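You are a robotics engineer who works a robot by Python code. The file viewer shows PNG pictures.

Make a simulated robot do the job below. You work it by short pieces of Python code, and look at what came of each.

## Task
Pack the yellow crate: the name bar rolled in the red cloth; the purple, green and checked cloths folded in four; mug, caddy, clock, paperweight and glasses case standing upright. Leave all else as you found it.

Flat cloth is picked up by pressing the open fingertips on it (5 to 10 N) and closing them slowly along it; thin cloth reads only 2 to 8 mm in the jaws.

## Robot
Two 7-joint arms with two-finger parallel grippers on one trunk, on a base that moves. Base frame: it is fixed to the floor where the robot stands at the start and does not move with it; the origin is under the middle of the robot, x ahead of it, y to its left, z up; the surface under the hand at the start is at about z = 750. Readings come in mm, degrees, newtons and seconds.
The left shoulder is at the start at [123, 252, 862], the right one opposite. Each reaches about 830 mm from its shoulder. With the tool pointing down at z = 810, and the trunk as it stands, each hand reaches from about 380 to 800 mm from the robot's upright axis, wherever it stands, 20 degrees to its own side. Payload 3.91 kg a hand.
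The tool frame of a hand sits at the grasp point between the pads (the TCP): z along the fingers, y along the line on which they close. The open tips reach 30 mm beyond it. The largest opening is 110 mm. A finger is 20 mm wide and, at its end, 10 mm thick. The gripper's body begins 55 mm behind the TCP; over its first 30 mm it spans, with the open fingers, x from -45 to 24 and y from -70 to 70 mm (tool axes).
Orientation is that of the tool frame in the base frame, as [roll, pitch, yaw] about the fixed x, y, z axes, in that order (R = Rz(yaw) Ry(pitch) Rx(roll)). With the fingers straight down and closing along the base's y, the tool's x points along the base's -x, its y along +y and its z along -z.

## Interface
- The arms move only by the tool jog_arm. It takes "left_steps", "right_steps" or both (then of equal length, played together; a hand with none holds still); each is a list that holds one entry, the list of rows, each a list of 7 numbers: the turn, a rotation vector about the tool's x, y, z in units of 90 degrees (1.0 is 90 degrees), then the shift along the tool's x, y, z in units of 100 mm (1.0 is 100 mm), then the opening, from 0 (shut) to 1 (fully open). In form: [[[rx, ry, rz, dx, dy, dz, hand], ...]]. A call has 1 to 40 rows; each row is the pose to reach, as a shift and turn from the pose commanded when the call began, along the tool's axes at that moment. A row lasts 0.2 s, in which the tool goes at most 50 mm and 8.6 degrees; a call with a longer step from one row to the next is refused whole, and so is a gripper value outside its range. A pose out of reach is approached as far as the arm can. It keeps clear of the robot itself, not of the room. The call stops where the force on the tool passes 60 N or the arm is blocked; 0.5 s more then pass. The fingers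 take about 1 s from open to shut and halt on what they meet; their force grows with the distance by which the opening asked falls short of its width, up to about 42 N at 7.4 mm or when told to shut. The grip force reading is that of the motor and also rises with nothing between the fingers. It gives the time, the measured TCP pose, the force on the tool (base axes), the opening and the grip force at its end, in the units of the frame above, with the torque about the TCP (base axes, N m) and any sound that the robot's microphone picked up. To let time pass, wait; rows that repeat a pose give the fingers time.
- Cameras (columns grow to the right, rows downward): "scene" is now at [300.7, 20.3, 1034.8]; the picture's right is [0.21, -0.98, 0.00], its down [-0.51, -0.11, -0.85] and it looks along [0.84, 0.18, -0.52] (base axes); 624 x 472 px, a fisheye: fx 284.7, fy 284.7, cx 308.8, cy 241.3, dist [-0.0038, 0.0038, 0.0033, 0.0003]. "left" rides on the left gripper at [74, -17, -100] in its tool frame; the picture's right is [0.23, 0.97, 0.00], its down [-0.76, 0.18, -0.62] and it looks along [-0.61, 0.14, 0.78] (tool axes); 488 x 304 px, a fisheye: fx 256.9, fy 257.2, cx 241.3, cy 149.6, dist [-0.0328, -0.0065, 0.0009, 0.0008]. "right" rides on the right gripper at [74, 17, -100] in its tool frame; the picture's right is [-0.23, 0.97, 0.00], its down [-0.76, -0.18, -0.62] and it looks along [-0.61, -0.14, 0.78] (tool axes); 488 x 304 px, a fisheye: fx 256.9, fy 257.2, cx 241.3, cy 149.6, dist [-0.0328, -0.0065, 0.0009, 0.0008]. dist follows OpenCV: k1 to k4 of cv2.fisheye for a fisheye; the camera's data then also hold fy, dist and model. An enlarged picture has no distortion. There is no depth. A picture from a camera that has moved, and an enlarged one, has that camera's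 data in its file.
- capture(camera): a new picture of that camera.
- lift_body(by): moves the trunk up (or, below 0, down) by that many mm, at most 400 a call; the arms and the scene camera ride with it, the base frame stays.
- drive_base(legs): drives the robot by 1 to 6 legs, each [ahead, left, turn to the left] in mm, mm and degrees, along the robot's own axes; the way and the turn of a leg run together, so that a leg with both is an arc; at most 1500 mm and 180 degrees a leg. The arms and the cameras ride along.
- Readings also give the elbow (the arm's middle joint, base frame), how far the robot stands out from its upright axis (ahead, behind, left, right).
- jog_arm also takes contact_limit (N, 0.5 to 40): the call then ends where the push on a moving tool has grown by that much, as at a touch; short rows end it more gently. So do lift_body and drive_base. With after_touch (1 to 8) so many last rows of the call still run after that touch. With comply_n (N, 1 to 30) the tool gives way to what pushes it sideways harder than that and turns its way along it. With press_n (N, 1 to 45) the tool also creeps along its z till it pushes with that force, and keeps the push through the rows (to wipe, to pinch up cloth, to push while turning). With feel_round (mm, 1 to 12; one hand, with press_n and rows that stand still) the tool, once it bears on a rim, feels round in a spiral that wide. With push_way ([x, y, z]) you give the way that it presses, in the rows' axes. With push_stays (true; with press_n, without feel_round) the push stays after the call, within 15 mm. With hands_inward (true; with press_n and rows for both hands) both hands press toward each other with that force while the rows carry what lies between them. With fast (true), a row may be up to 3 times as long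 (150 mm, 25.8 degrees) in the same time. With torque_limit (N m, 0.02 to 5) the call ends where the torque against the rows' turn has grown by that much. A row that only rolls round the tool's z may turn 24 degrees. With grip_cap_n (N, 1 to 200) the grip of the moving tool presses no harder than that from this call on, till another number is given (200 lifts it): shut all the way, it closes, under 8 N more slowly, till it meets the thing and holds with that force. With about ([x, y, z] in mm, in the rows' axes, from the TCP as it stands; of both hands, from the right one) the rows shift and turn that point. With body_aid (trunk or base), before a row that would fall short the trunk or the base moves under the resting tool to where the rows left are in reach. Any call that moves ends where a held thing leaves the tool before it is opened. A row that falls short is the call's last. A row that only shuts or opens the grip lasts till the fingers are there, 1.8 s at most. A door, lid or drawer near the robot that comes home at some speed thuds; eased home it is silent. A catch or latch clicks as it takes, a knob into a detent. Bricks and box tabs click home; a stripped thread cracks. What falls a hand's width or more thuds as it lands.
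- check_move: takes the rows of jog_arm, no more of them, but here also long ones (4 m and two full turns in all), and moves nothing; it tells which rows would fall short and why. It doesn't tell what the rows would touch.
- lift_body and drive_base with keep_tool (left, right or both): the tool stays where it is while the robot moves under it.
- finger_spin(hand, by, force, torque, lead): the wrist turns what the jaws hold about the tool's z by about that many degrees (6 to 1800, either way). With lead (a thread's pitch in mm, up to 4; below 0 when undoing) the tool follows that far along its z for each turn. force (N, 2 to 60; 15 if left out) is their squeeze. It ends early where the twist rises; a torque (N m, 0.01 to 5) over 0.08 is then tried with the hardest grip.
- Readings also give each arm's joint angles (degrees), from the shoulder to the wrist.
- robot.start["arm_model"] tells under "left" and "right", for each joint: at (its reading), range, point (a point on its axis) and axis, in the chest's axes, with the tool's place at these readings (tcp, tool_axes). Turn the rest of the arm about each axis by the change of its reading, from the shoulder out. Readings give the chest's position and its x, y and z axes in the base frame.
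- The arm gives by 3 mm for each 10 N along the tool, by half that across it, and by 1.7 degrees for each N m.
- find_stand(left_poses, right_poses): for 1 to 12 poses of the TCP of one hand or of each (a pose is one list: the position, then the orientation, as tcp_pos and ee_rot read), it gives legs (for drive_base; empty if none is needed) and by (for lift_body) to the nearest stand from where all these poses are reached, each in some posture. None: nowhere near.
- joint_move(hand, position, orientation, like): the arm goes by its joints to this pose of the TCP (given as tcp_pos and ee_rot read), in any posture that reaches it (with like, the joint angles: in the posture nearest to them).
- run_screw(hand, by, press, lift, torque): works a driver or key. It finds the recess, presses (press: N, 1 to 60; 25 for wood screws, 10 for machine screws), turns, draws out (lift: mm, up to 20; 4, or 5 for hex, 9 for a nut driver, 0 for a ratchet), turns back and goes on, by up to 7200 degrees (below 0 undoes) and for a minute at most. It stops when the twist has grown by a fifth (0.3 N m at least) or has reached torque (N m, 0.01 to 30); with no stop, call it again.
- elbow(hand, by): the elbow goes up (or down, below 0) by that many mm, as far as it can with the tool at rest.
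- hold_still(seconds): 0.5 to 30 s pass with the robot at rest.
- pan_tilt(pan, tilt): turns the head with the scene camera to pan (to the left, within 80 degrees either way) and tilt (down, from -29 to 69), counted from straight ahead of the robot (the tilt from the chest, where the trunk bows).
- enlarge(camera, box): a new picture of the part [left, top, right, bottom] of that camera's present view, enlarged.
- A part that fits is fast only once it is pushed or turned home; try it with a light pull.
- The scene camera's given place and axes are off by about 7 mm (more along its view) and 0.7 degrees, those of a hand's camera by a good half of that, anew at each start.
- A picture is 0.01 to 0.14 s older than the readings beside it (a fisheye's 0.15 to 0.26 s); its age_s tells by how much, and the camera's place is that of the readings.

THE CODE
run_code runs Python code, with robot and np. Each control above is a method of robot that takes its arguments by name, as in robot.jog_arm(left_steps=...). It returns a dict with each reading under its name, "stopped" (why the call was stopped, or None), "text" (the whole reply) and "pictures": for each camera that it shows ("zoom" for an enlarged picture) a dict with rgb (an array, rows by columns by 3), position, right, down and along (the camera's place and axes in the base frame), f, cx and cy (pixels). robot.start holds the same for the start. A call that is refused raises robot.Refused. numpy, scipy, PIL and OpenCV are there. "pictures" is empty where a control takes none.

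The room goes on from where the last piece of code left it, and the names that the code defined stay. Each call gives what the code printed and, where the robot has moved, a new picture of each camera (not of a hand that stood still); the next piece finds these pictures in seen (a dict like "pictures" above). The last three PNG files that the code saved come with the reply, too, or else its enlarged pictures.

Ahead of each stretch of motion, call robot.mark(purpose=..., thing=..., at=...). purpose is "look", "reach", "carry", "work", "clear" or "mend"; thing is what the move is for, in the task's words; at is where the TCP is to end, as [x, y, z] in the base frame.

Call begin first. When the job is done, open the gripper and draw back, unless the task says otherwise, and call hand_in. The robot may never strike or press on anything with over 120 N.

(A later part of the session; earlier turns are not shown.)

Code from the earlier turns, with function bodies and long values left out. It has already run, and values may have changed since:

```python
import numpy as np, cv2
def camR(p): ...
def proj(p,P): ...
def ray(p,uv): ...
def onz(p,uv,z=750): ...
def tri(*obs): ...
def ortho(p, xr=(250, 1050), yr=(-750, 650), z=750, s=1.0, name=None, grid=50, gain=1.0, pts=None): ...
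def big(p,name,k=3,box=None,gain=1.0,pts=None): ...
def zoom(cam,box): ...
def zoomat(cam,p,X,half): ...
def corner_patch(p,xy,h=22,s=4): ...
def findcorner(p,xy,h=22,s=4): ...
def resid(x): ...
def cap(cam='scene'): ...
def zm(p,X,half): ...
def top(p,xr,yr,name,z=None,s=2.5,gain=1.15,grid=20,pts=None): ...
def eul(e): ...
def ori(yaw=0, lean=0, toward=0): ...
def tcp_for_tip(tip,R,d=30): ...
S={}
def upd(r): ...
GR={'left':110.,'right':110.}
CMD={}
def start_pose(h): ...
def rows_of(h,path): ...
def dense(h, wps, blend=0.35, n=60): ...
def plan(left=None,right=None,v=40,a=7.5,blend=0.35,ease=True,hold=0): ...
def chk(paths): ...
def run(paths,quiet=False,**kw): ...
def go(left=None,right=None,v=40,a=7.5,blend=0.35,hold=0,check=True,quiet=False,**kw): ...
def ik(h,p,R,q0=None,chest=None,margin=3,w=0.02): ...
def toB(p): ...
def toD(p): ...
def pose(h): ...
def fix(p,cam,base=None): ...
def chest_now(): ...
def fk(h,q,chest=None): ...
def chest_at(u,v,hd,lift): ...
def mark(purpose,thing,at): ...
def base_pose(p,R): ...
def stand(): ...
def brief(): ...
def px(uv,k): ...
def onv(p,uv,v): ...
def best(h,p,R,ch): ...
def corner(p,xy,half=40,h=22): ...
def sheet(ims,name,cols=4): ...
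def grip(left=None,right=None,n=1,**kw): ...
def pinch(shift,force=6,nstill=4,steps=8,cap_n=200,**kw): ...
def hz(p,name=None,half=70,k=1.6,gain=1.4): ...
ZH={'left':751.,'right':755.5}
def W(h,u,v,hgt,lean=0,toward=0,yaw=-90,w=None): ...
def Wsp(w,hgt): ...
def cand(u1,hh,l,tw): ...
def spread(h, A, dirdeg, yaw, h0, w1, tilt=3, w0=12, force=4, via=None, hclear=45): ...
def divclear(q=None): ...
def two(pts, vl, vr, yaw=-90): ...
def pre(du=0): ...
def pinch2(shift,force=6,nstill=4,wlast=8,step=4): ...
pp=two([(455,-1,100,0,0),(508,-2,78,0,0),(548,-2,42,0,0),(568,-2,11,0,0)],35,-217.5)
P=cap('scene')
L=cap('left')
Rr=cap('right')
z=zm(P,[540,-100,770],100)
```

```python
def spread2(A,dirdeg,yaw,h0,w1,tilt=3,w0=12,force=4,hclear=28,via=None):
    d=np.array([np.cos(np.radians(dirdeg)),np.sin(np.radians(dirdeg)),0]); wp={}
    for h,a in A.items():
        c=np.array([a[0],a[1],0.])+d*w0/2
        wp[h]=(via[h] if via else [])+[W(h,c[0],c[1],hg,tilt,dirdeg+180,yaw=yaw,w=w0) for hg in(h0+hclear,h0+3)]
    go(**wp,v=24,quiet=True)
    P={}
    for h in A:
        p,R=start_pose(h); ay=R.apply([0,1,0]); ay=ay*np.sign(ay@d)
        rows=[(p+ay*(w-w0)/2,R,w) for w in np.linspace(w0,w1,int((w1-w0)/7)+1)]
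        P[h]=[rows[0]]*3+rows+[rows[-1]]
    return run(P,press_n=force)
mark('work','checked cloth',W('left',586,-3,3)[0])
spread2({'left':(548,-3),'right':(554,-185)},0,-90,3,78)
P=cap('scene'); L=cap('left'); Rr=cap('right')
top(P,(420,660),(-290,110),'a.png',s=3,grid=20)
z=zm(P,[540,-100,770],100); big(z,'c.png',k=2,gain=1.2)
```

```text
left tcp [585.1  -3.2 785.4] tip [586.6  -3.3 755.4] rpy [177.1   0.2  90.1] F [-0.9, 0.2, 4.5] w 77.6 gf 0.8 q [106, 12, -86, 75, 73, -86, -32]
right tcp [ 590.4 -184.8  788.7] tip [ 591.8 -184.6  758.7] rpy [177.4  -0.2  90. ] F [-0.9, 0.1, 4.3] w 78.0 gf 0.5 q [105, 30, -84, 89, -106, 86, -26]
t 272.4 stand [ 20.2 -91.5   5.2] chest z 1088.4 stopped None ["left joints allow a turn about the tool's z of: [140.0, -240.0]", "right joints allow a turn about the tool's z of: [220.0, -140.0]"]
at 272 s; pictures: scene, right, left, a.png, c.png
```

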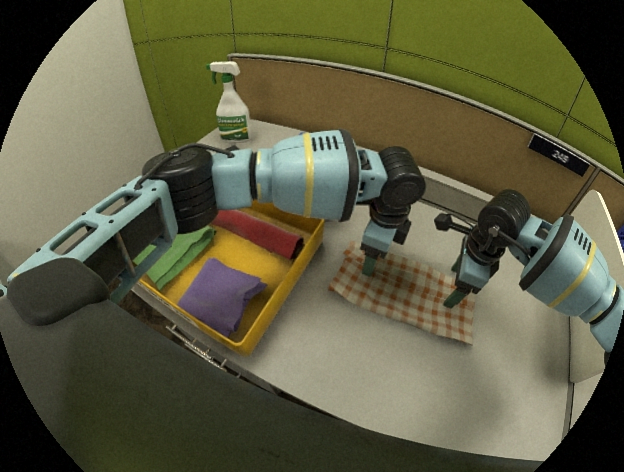

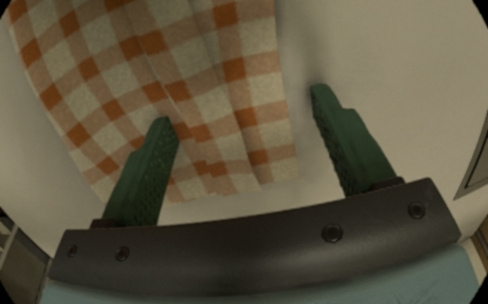

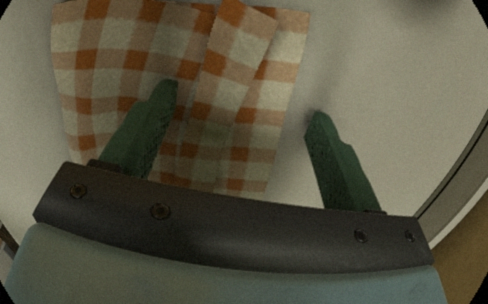

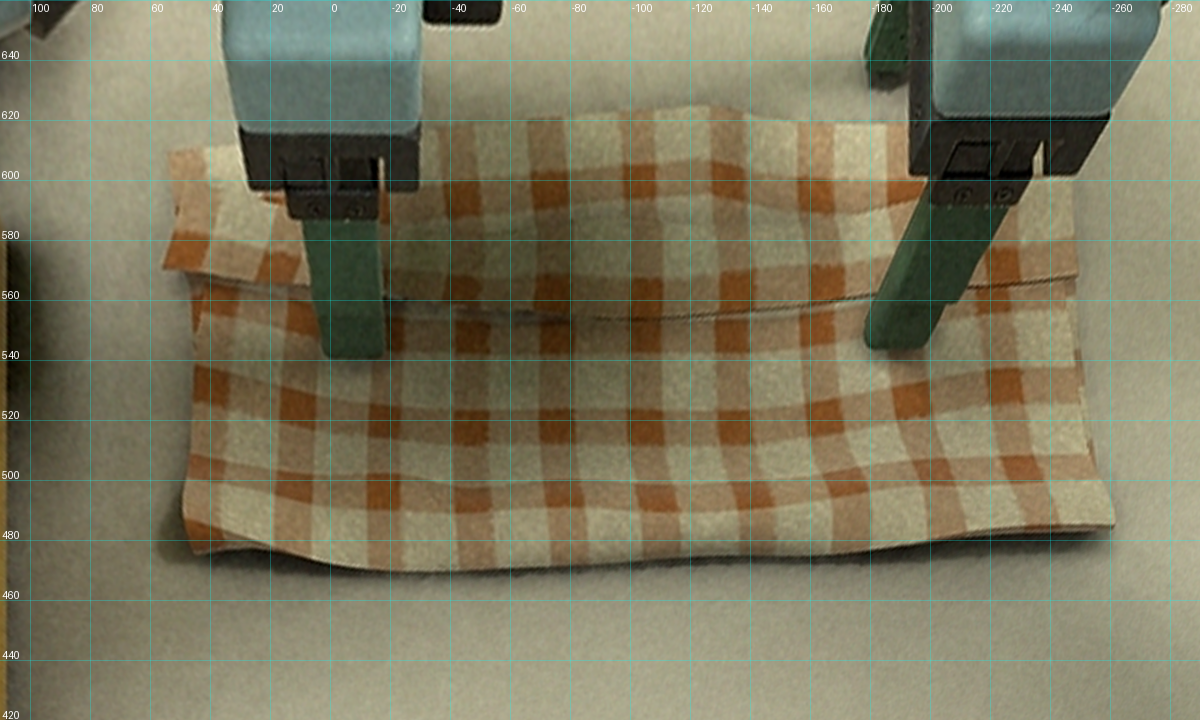

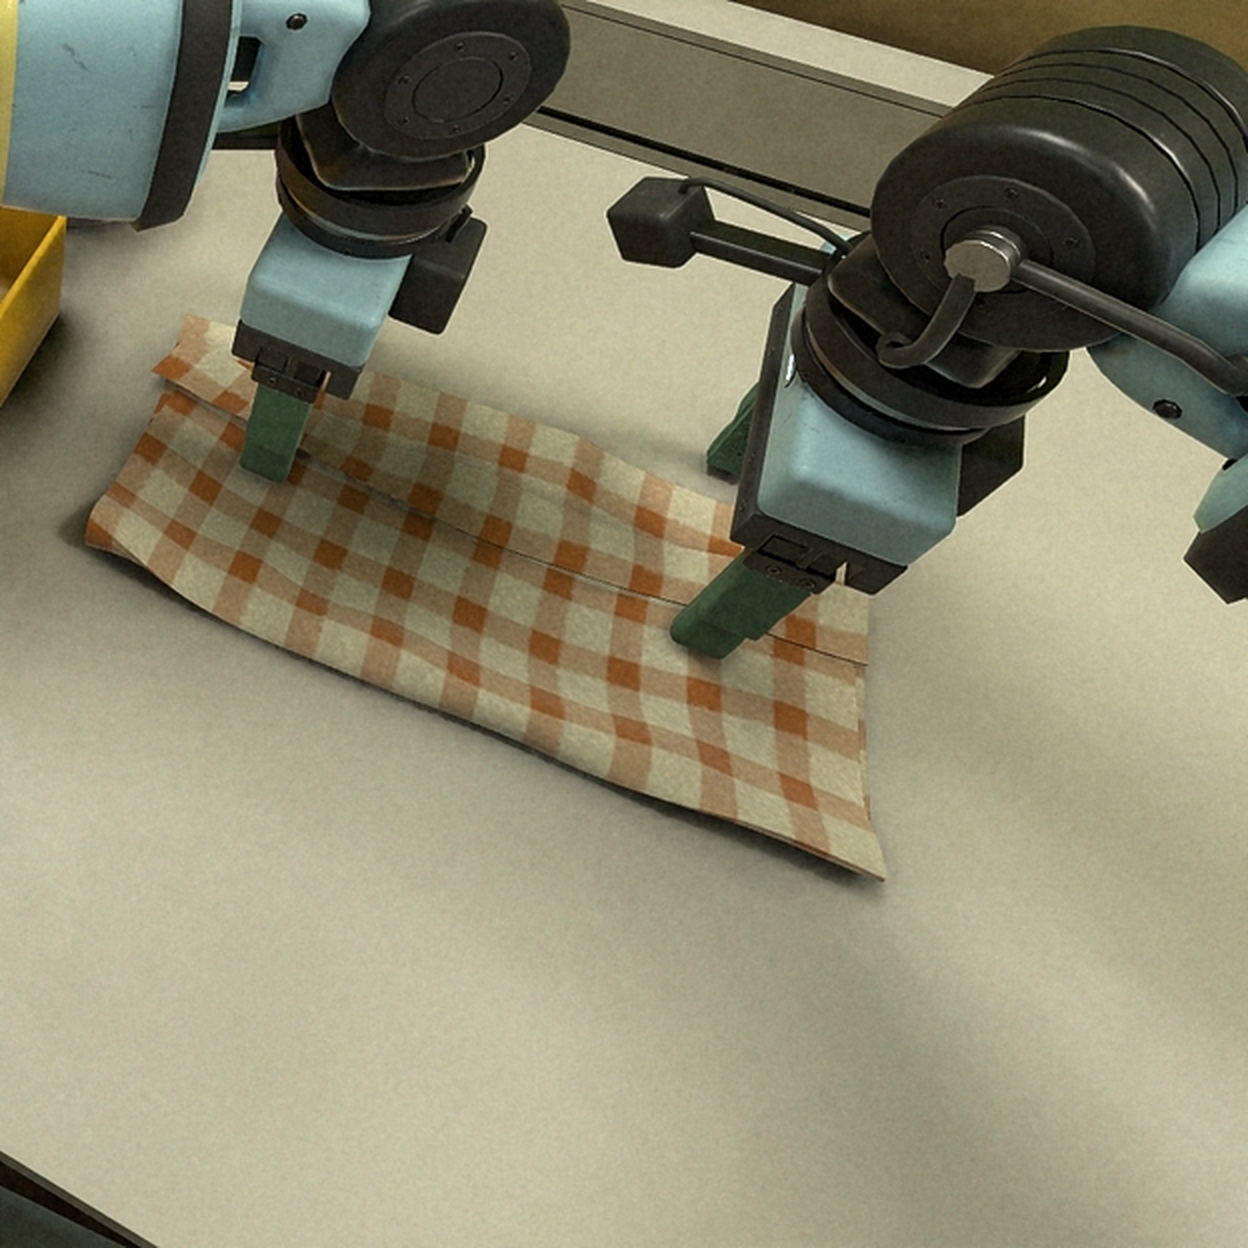

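```python
top(L,(500,640),(-70,80),'a.png',z=754,s=5,grid=10)
top(Rr,(500,640),(-260,-130),'b.png',z=758.5,s=5,grid=10)
print(S['left_torque'],S['right_torque'])
z=zm(P,[565,20,760],25); big(z,'c.png',k=1.5,gain=1.3)
```

```text
[0.05, 0.2, -0.01] [0.03, 0.23, -0.02]
at 272 s; pictures: a.png, b.png, c.png
```

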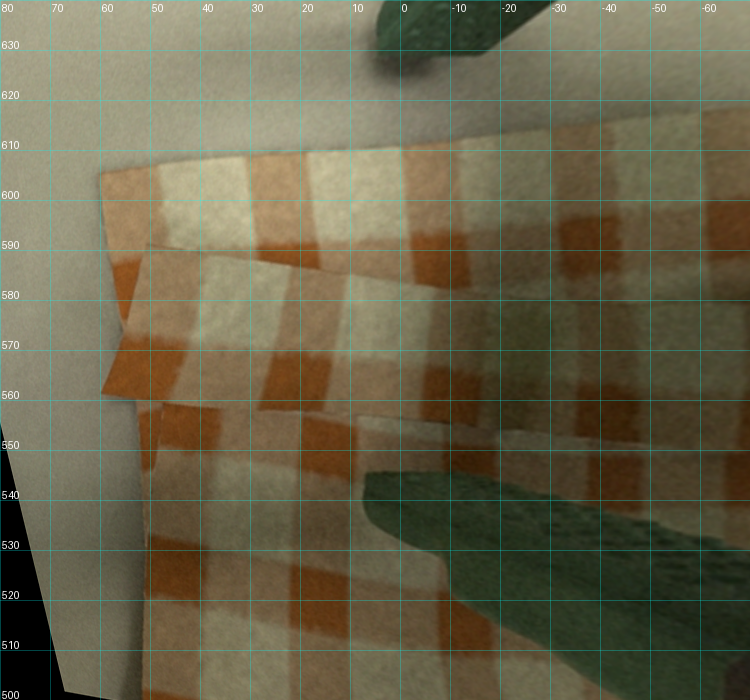

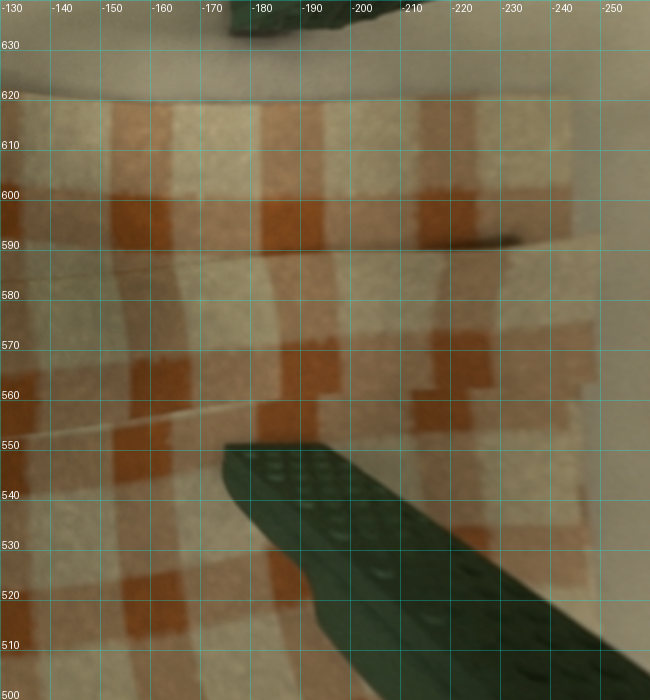

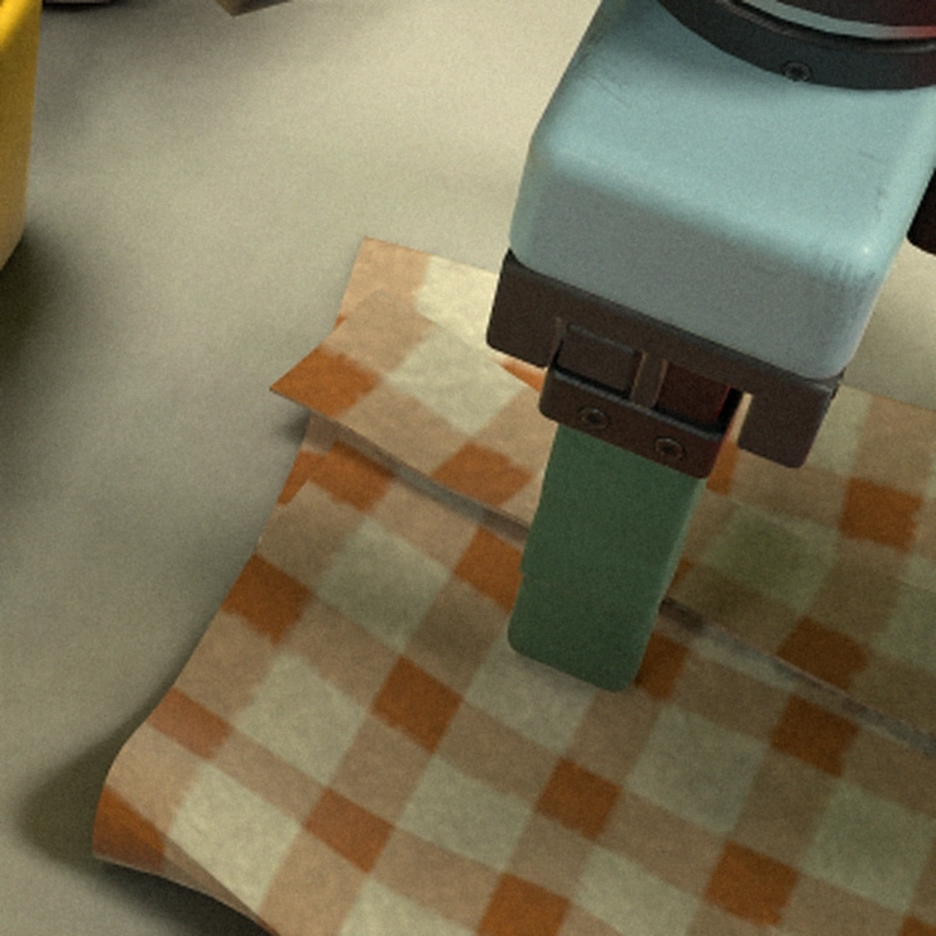

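```python
mark('mend','checked cloth',W('left',640,-3,5)[0])
PL={h:pose(h) for h in('left','right')}
def skim(ds,dz):
    return {h:[(PL[h][0]+[d,0,dz[h]],PL[h][1],78) for d in ds] for h in PL}
DZ={'left':0.9,'right':0.7}
run(skim([0,0,3,7,11,15,19,23,25],DZ))
P=cap('scene'); L=cap('left'); Rr=cap('right')
top(L,(500,660),(-70,80),'a.png',z=754,s=5,grid=10)
top(Rr,(500,660),(-260,-130),'b.png',z=758.5,s=5,grid=10)
z=zm(P,[560,-100,760],90); big(z,'c.png',k=2,gain=1.3)
```

```text
left tcp [610.5  -2.7 785.5] tip [612.1  -2.8 755.5] rpy [177.    0.2  90.1] F [-0.6, 0.1, 2.3] w 77.6 gf 0.1 q [107, 9, -85, 67, 74, -85, -37]
right tcp [ 615.7 -184.9  789.1] tip [ 617.1 -184.8  759.1] rpy [177.3  -0.2  90. ] F [-0.9, -0.2, 2.8] w 78.0 gf 0.4 q [106, 28, -84, 82, -105, 86, -30]
t 274.5 stand [ 20.2 -91.5   5.2] chest z 1088.4 stopped None ["left joints allow a turn about the tool's z of: [130.0, -240.0]", "right joints allow a turn about the tool's z of: [220.0, -140.0]"]
at 275 s; pictures: scene, right, left, a.png, b.png, c.png
```

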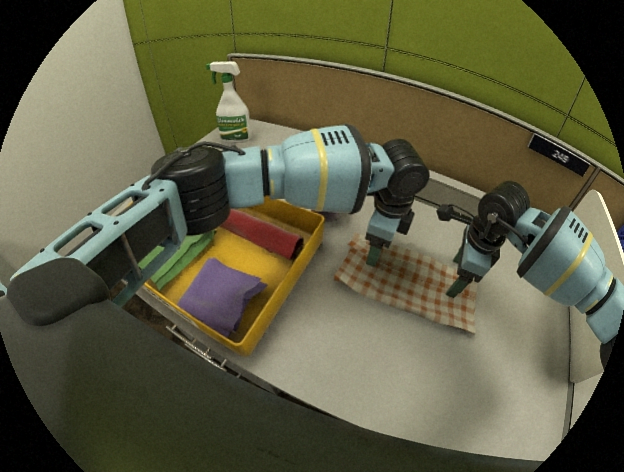

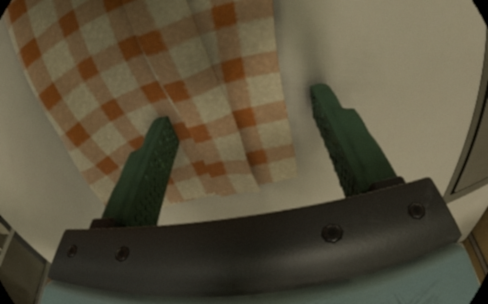

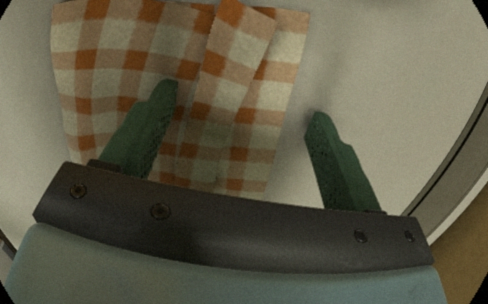

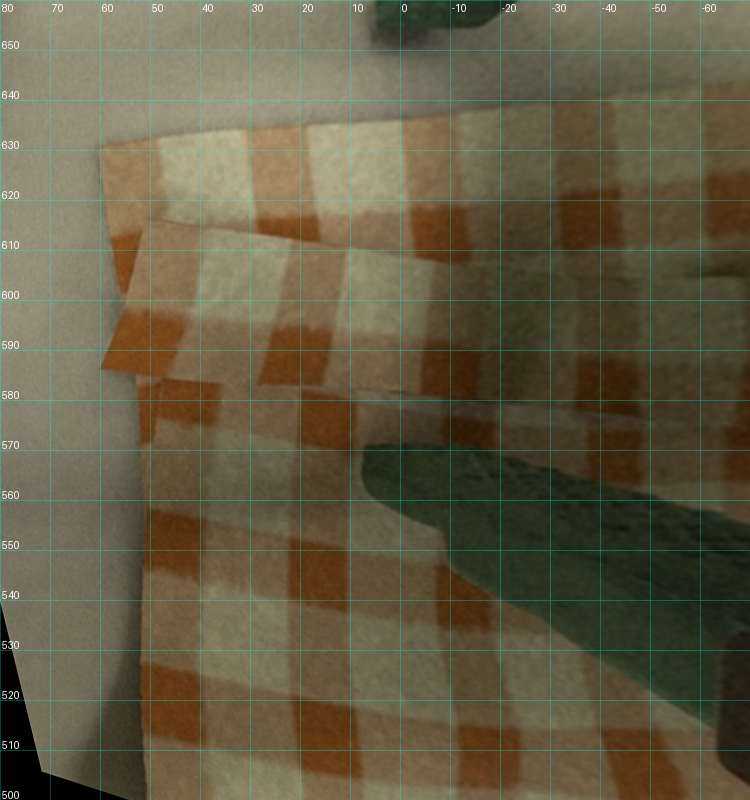

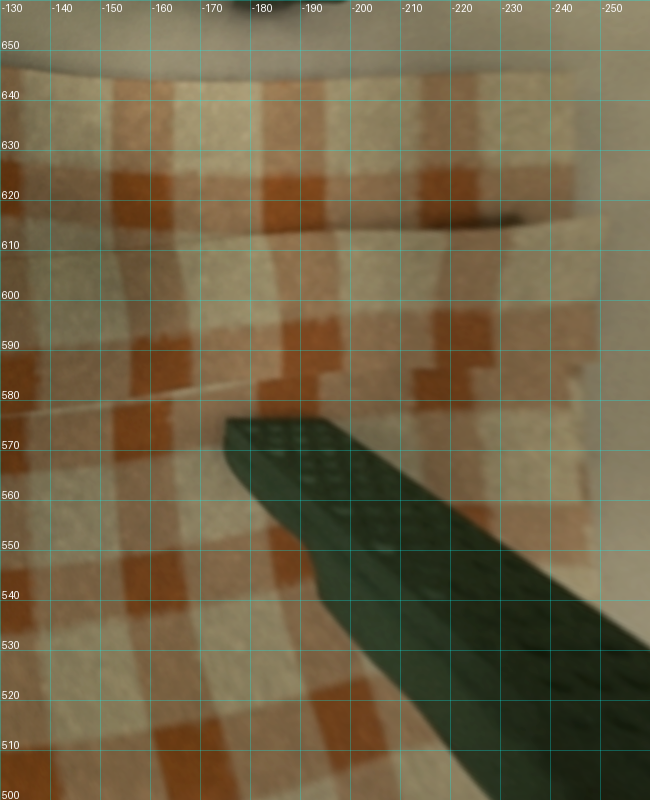

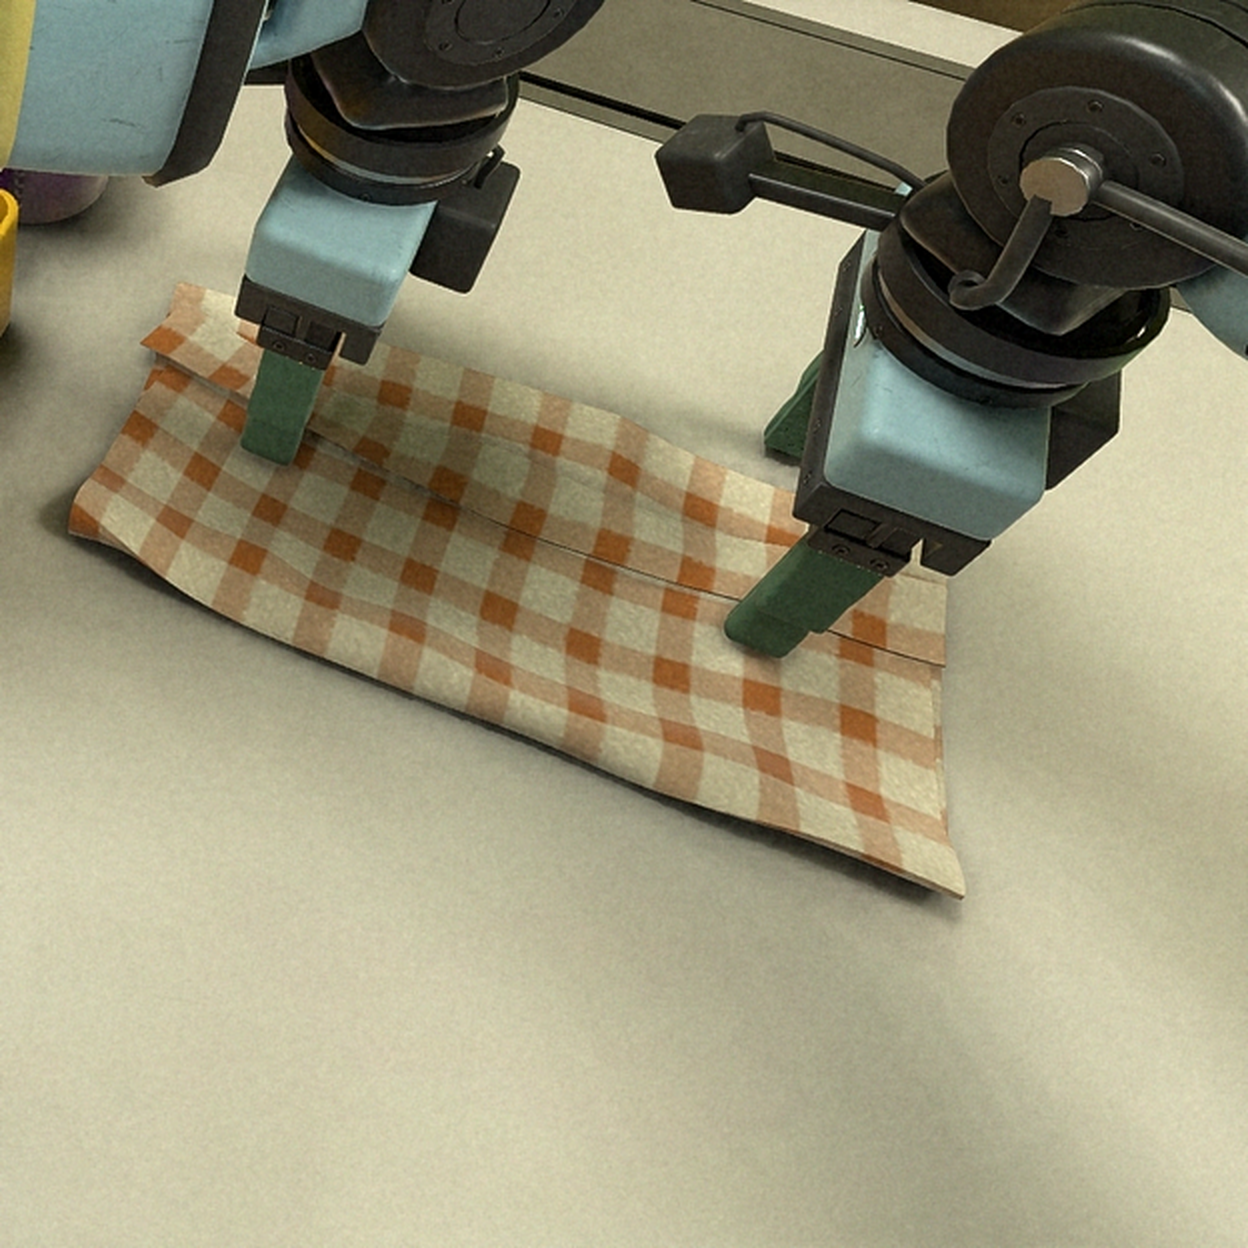

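```python
mark('mend','checked cloth',W('left',597,-3,3)[0])
A={'left':(547,-3),'right':(551,-185)}; w0=38; tilt=1.2
go(**{h:[W(h,pose(h)[0][0]+1,a[1],17,2.5,180,w=74),W(h,a[0]+w0/2,a[1],19,tilt,180,w=w0),W(h,a[0]+w0/2,a[1],5,tilt,180,w=w0)] for h,a in A.items()},v=16,quiet=True)
tq0={h:np.array(S[h+'_torque']) for h in A}; f0={h:np.array(S[h+'_ft_force']) for h in A}
run({h:[(*start_pose(h),w0)]*5 for h in A},press_n=8)
print(tq0,f0,S['left_torque'],S['right_torque'])
P=cap('scene'); L=cap('left'); Rr=cap('right')
sheet([hz(L),hz(Rr)],'a.png')
```

```text
left tcp [566.3  -2.8 783.4] tip [566.9  -2.7 753.4] rpy [178.7  -0.3  90.1] F [0.0, 0.9, 8.0] w 37.8 gf 0.0 q [105, 14, -85, 79, 73, -88, -30]
right tcp [ 569.6 -185.1  787.1] tip [ 570.4 -185.1  757.1] rpy [178.5   0.   90. ] F [-0.2, -1.2, 8.2] w 37.8 gf 0.1 q [104, 32, -84, 93, -106, 88, -24]
t 277.4 stand [ 20.2 -91.5   5.2] chest z 1088.6 stopped None ["left joints allow a turn about the tool's z of: [140.0, -220.0]", "right joints allow a turn about the tool's z of: [210.0, -150.0]"]
{'left': array([0., 0., 0.]), 'right': array([ 0., -0.,  0.])} {'left': array([ 0.1, -0.1,  0.4]), 'right': array([-0.2, -0.2,  0. ])} [0.06, 0.11, -0.01] [0.0, 0.08, -0.01]
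at 277 s; pictures: scene, right, left, a.png
```

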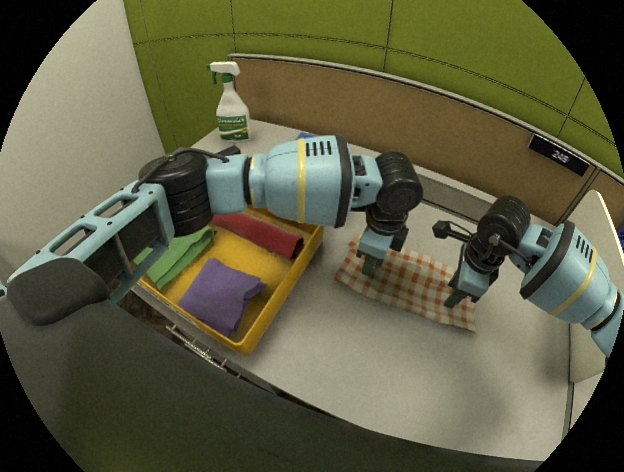

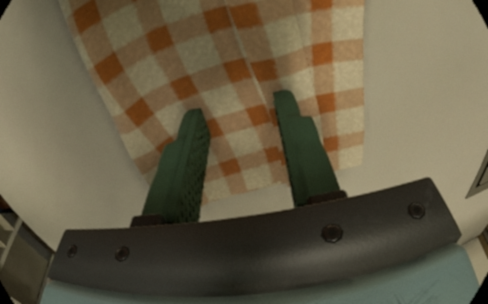

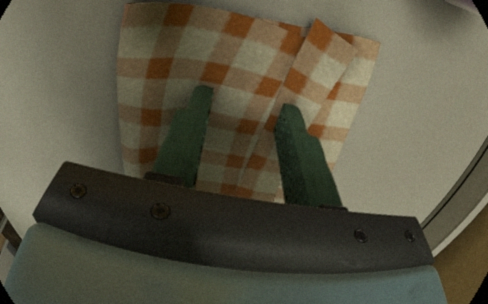

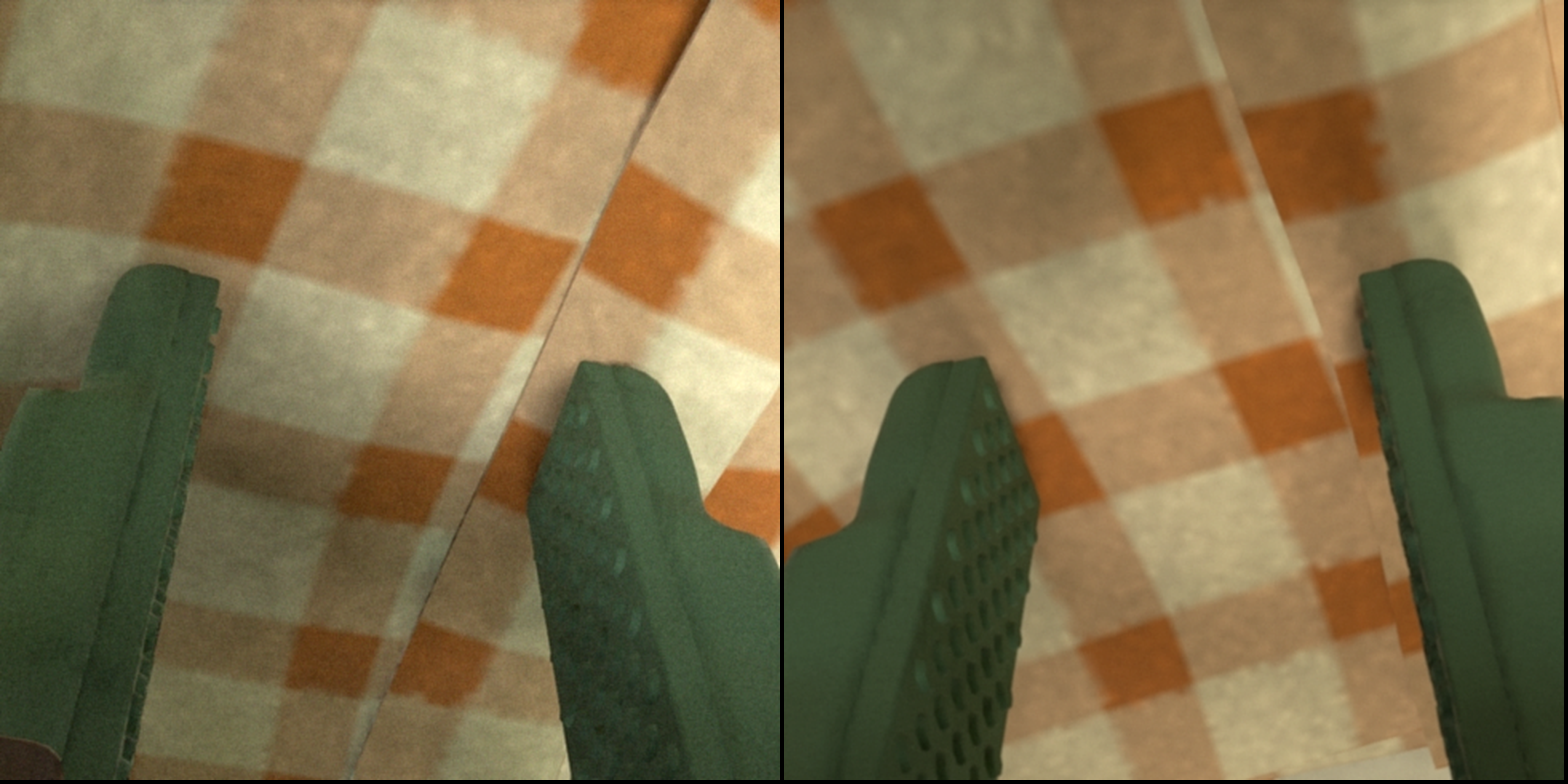

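```python
PP={}
for h,a in A.items():
    p,R=pose(h); z0=(p+R.apply([0,0,30]))[2]-ZH[h]; rows=[]
    for w in np.linspace(38,102,12)[1:]:
        t=1.05*48/(w+10)-0.15*(w-38)/64
        rows.append(W(h,a[0]+w/2+0.4,a[1],z0-1.5,t,180,w=w))
    PP[h]=rows+[rows[-1]]
run(PP,press_n=8)
print(S['left_torque'],S['right_torque'])
P=cap('scene'); L=cap('left'); Rr=cap('right')
top(L,(500,670),(-70,80),'a.png',z=754,s=5,grid=10)
top(Rr,(500,670),(-260,-130),'b.png',z=758.5,s=5,grid=10)
z=zm(P,[570,-100,760],90); big(z,'c.png',k=2,gain=1.3)
```

```text
left tcp [596.8  -2.8 782.7] tip [596.7  -2.9 752.7] rpy [-179.8    0.3   89.8] F [-1.0, -0.1, 6.2] w 101.8 gf 0.5 q [106, 10, -84, 68, 75, -88, -38]
right tcp [ 602.3 -184.5  786.9] tip [ 602.3 -184.6  756.9] rpy [179.9   0.1  89.9] F [-1.9, 0.1, 6.9] w 101.8 gf 0.1 q [105, 28, -83, 83, -104, 88, -30]
t 280.0 stand [ 20.2 -91.5   5.2] chest z 1088.6 stopped None ["left joints allow a turn about the tool's z of: [130.0, -240.0]", "right joints allow a turn about the tool's z of: [220.0, -140.0]"]
[0.08, 0.37, 0.0] [0.04, 0.04, 0.0]
at 280 s; pictures: scene, right, left, a.png, b.png, c.png
```

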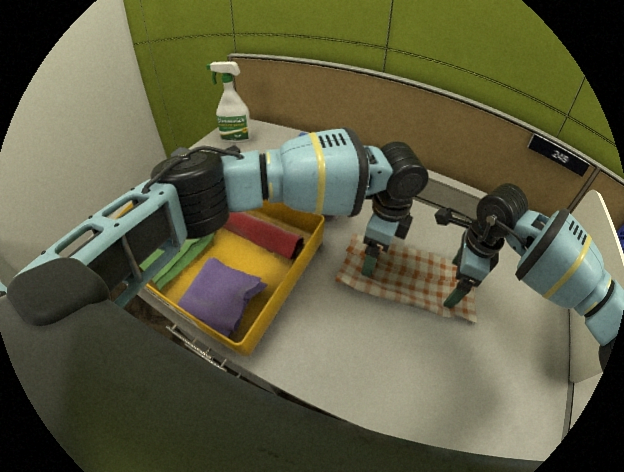

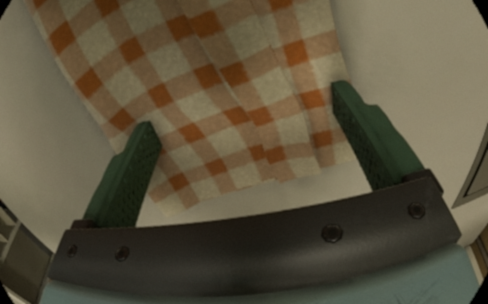

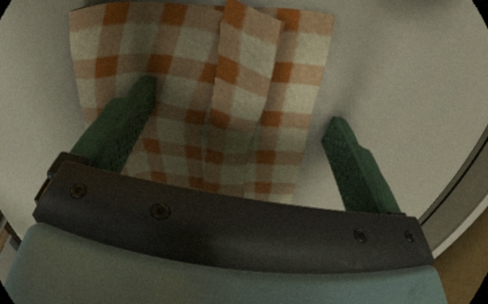

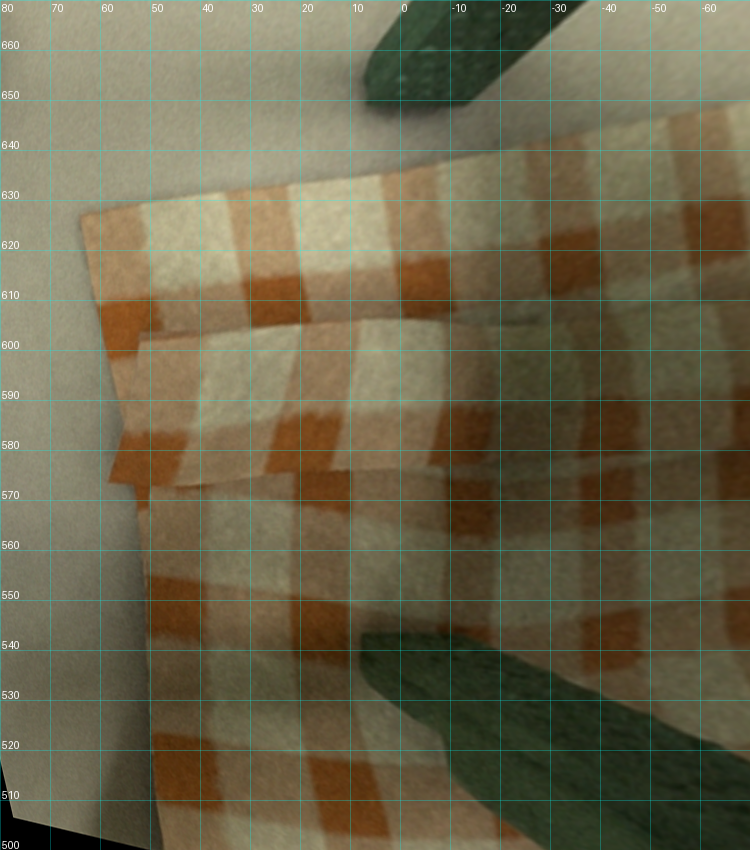

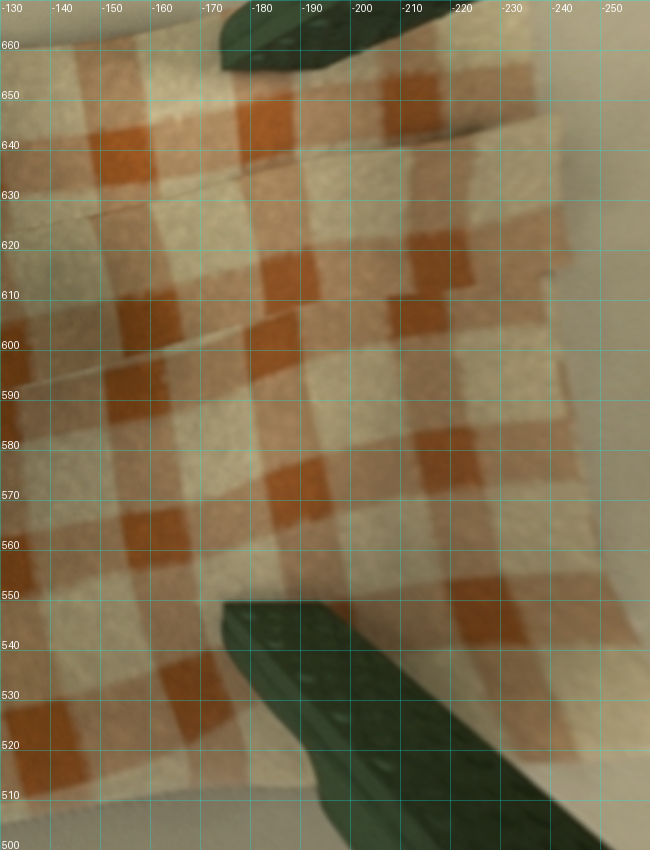

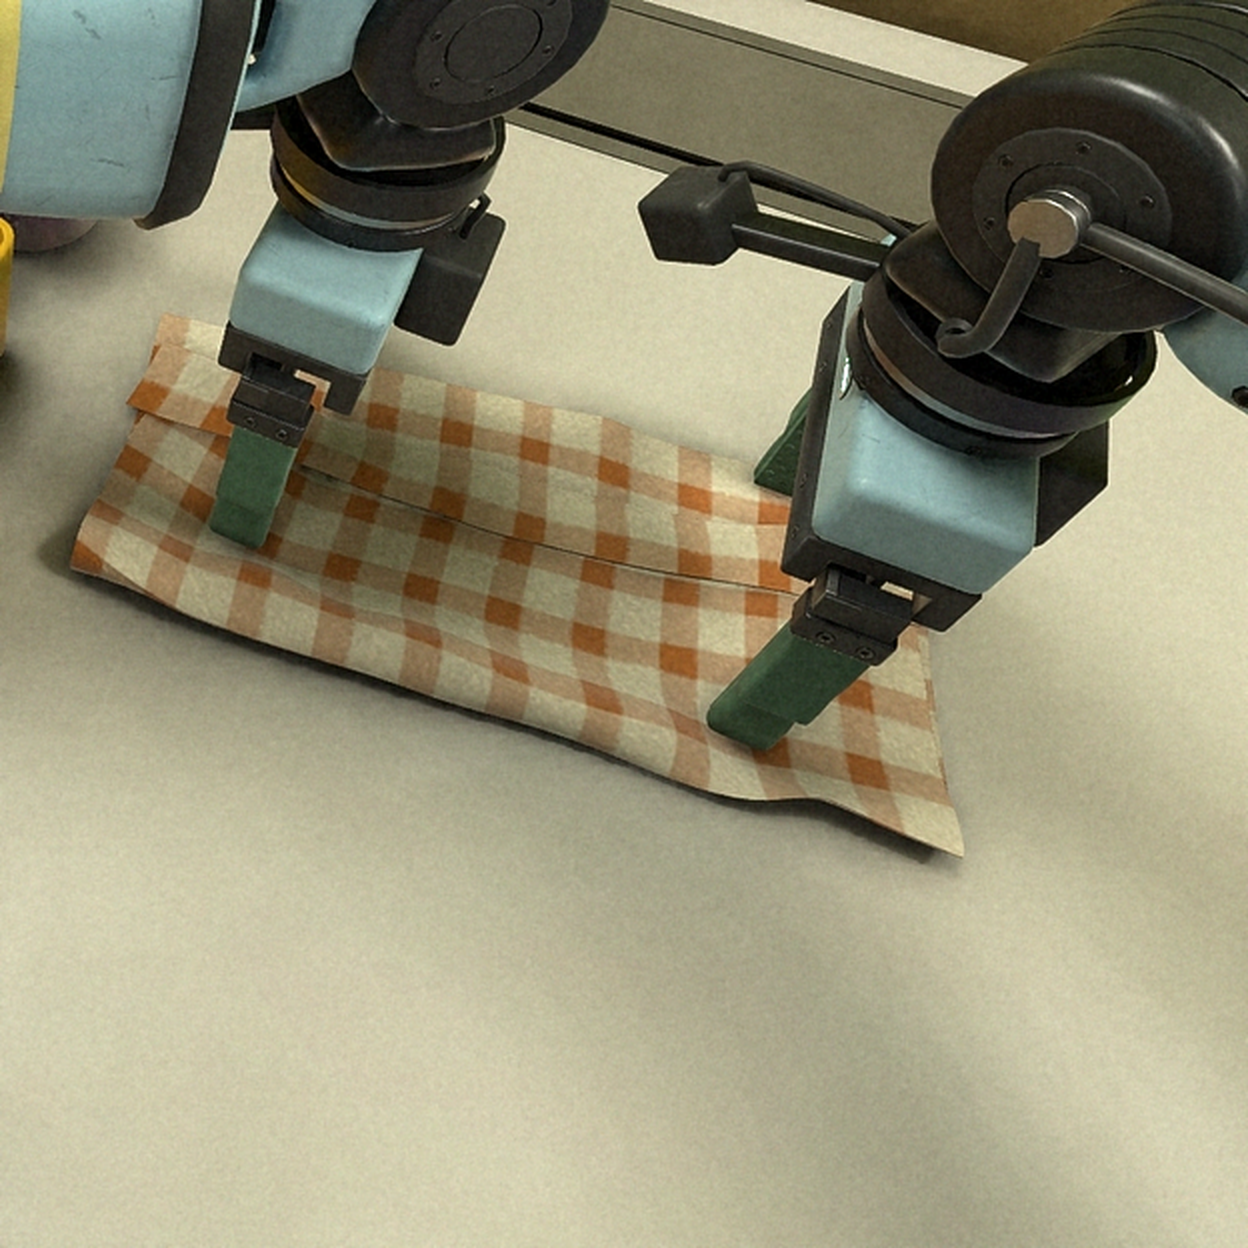

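```python
mark('mend','checked cloth',W('left',626,25,3)[0])
CMD['left']=None
go(left=[W('left',599,-1,12,w=104),W('left',622,24,13,w=108),W('left',624,26,6.0,0.3,180,w=108)],v=12,quiet=True)
brief(); f_free=np.array(S['left_ft_force'])
P=cap('scene'); L=cap('left')
top(L,(520,690),(-70,80),'a.png',z=754,s=5,grid=10)
z=zm(P,[575,25,760],25); big(z,'c.png',k=1.5,gain=1.3)
```

```text
left tcp [625.3  26.  784.2] tip [625.7  26.1 754.2] rpy [179.2  -0.3  89.9] F [-0.5, -0.3, 2.3] w 108.0 gf 0.7 q [106, 10, -83, 62, 74, -87, -44]
right tcp [ 602.7 -184.5  786.9] tip [ 602.7 -184.5  756.9] rpy [179.9   0.1  89.9] F [-1.5, 0.3, 6.7] w 101.8 gf 0.1 q [105, 28, -83, 83, -104, 88, -30]
t 281.7 stand [ 20.2 -91.5   5.2] chest z 1088.6 stopped None ["left joints allow a turn about the tool's z of: [130.0, -220.0]"]
at 282 s; pictures: scene, left, a.png, c.png
```

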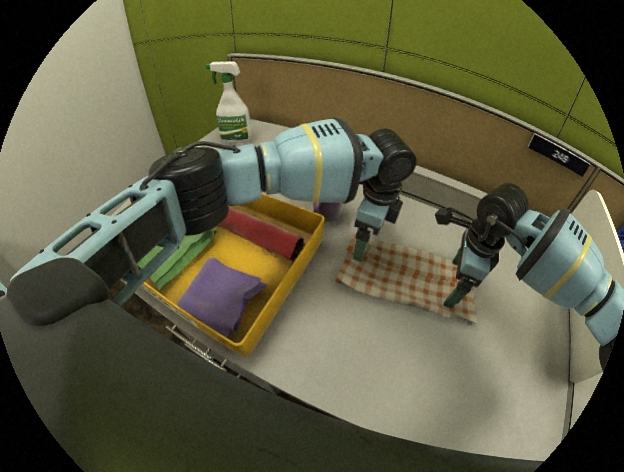

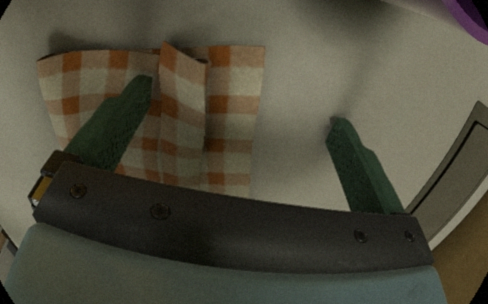

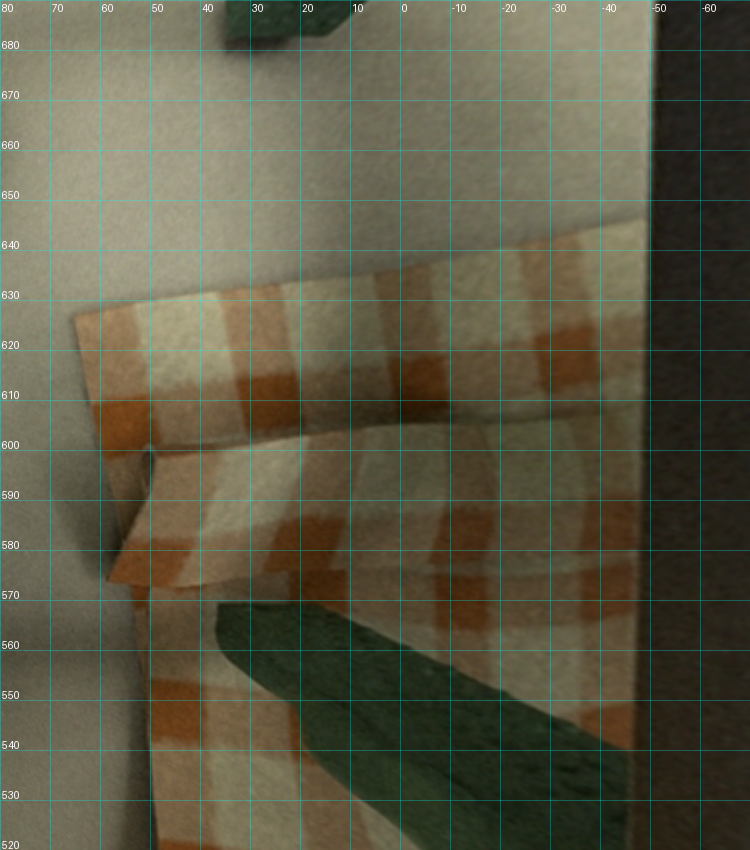

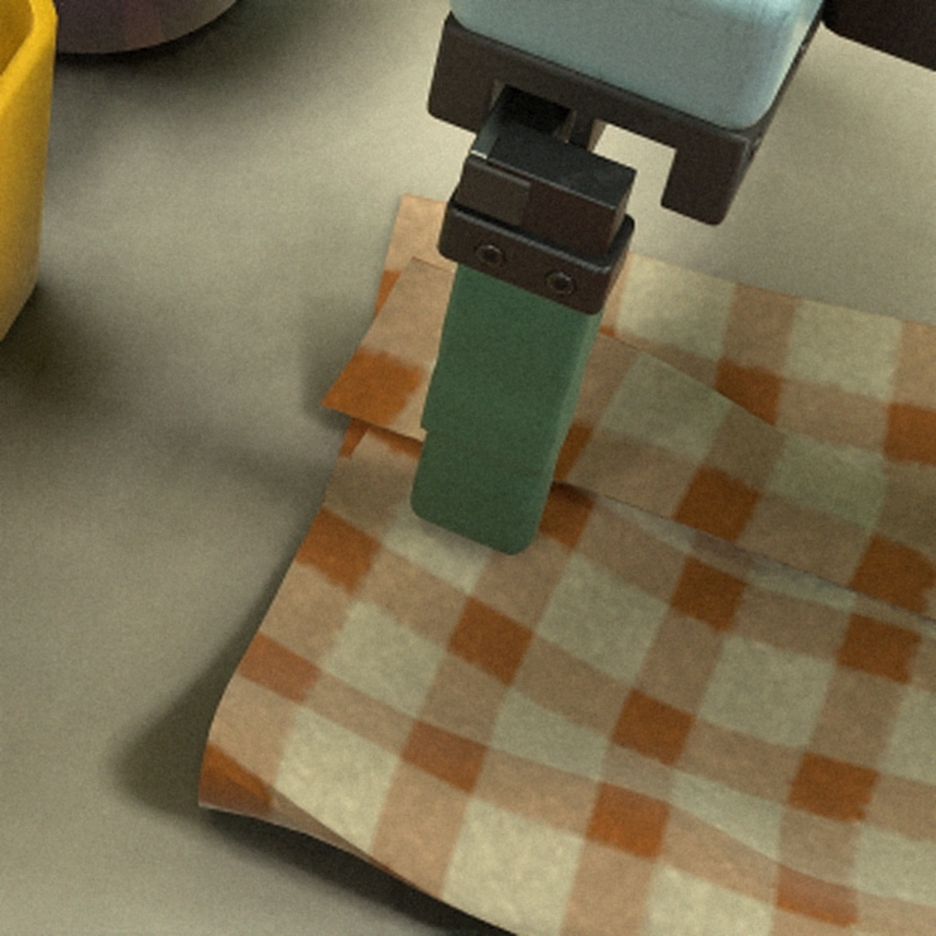

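```python
def nudge(h,d,n=2,w=None,**kw):
    p,R=start_pose(h); w=GR[h] if w is None else w
    r=upd(robot.jog_arm(**{h+'_steps':[[[0,0,0,*map(float,R.inv().apply(np.array(d,float))/100),w/110]]*n]},**kw))
    if CMD.get(h) is not None: CMD[h]=(p+np.array(d,float),R)
    GR[h]=w; p,R=pose(h); print(h,'tip',(p+R.apply([0,0,30])).round(2),'F',S[h+'_ft_force'],'T',S[h+'_torque'],'w',S[h+'_width']); return r
nudge('left',[0,0,1.0]);
```

```text
left tip [624.9  26.1 755. ] F [-0.2, -0.1, 0.7] T [0.01, -0.01, 0.0] w 108.0
at 282 s; pictures: scene
```

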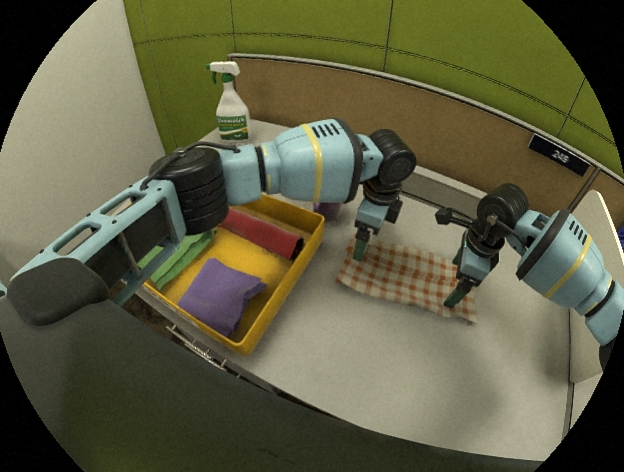

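```python
grip(left=66,n=7)
P=cap('scene'); L=cap('left')
top(L,(520,690),(-70,80),'a.png',z=754,s=5,grid=10)
z=zm(P,[590,0,760],35); big(z,'c.png',k=1.5,gain=1.3)
```

```text
left tcp [625.   26.  785.5] tip [625.4  26.2 755.5] rpy [179.1  -0.3  89.9] F [-0.2, 0.0, 0.1] w 65.9 gf 0.1 q [106, 10, -83, 62, 74, -87, -44]
right tcp [ 602.7 -184.5  786.9] tip [ 602.7 -184.5  756.9] rpy [179.9   0.1  89.9] F [-1.6, 0.1, 6.9] w 101.8 gf 0.1 q [105, 28, -83, 83, -104, 88, -30]
t 284.3 stand [ 20.2 -91.5   5.2] chest z 1088.6 stopped None ["left joints allow a turn about the tool's z of: [130.0, -220.0]"]
at 284 s; pictures: scene, left, a.png, c.png
```

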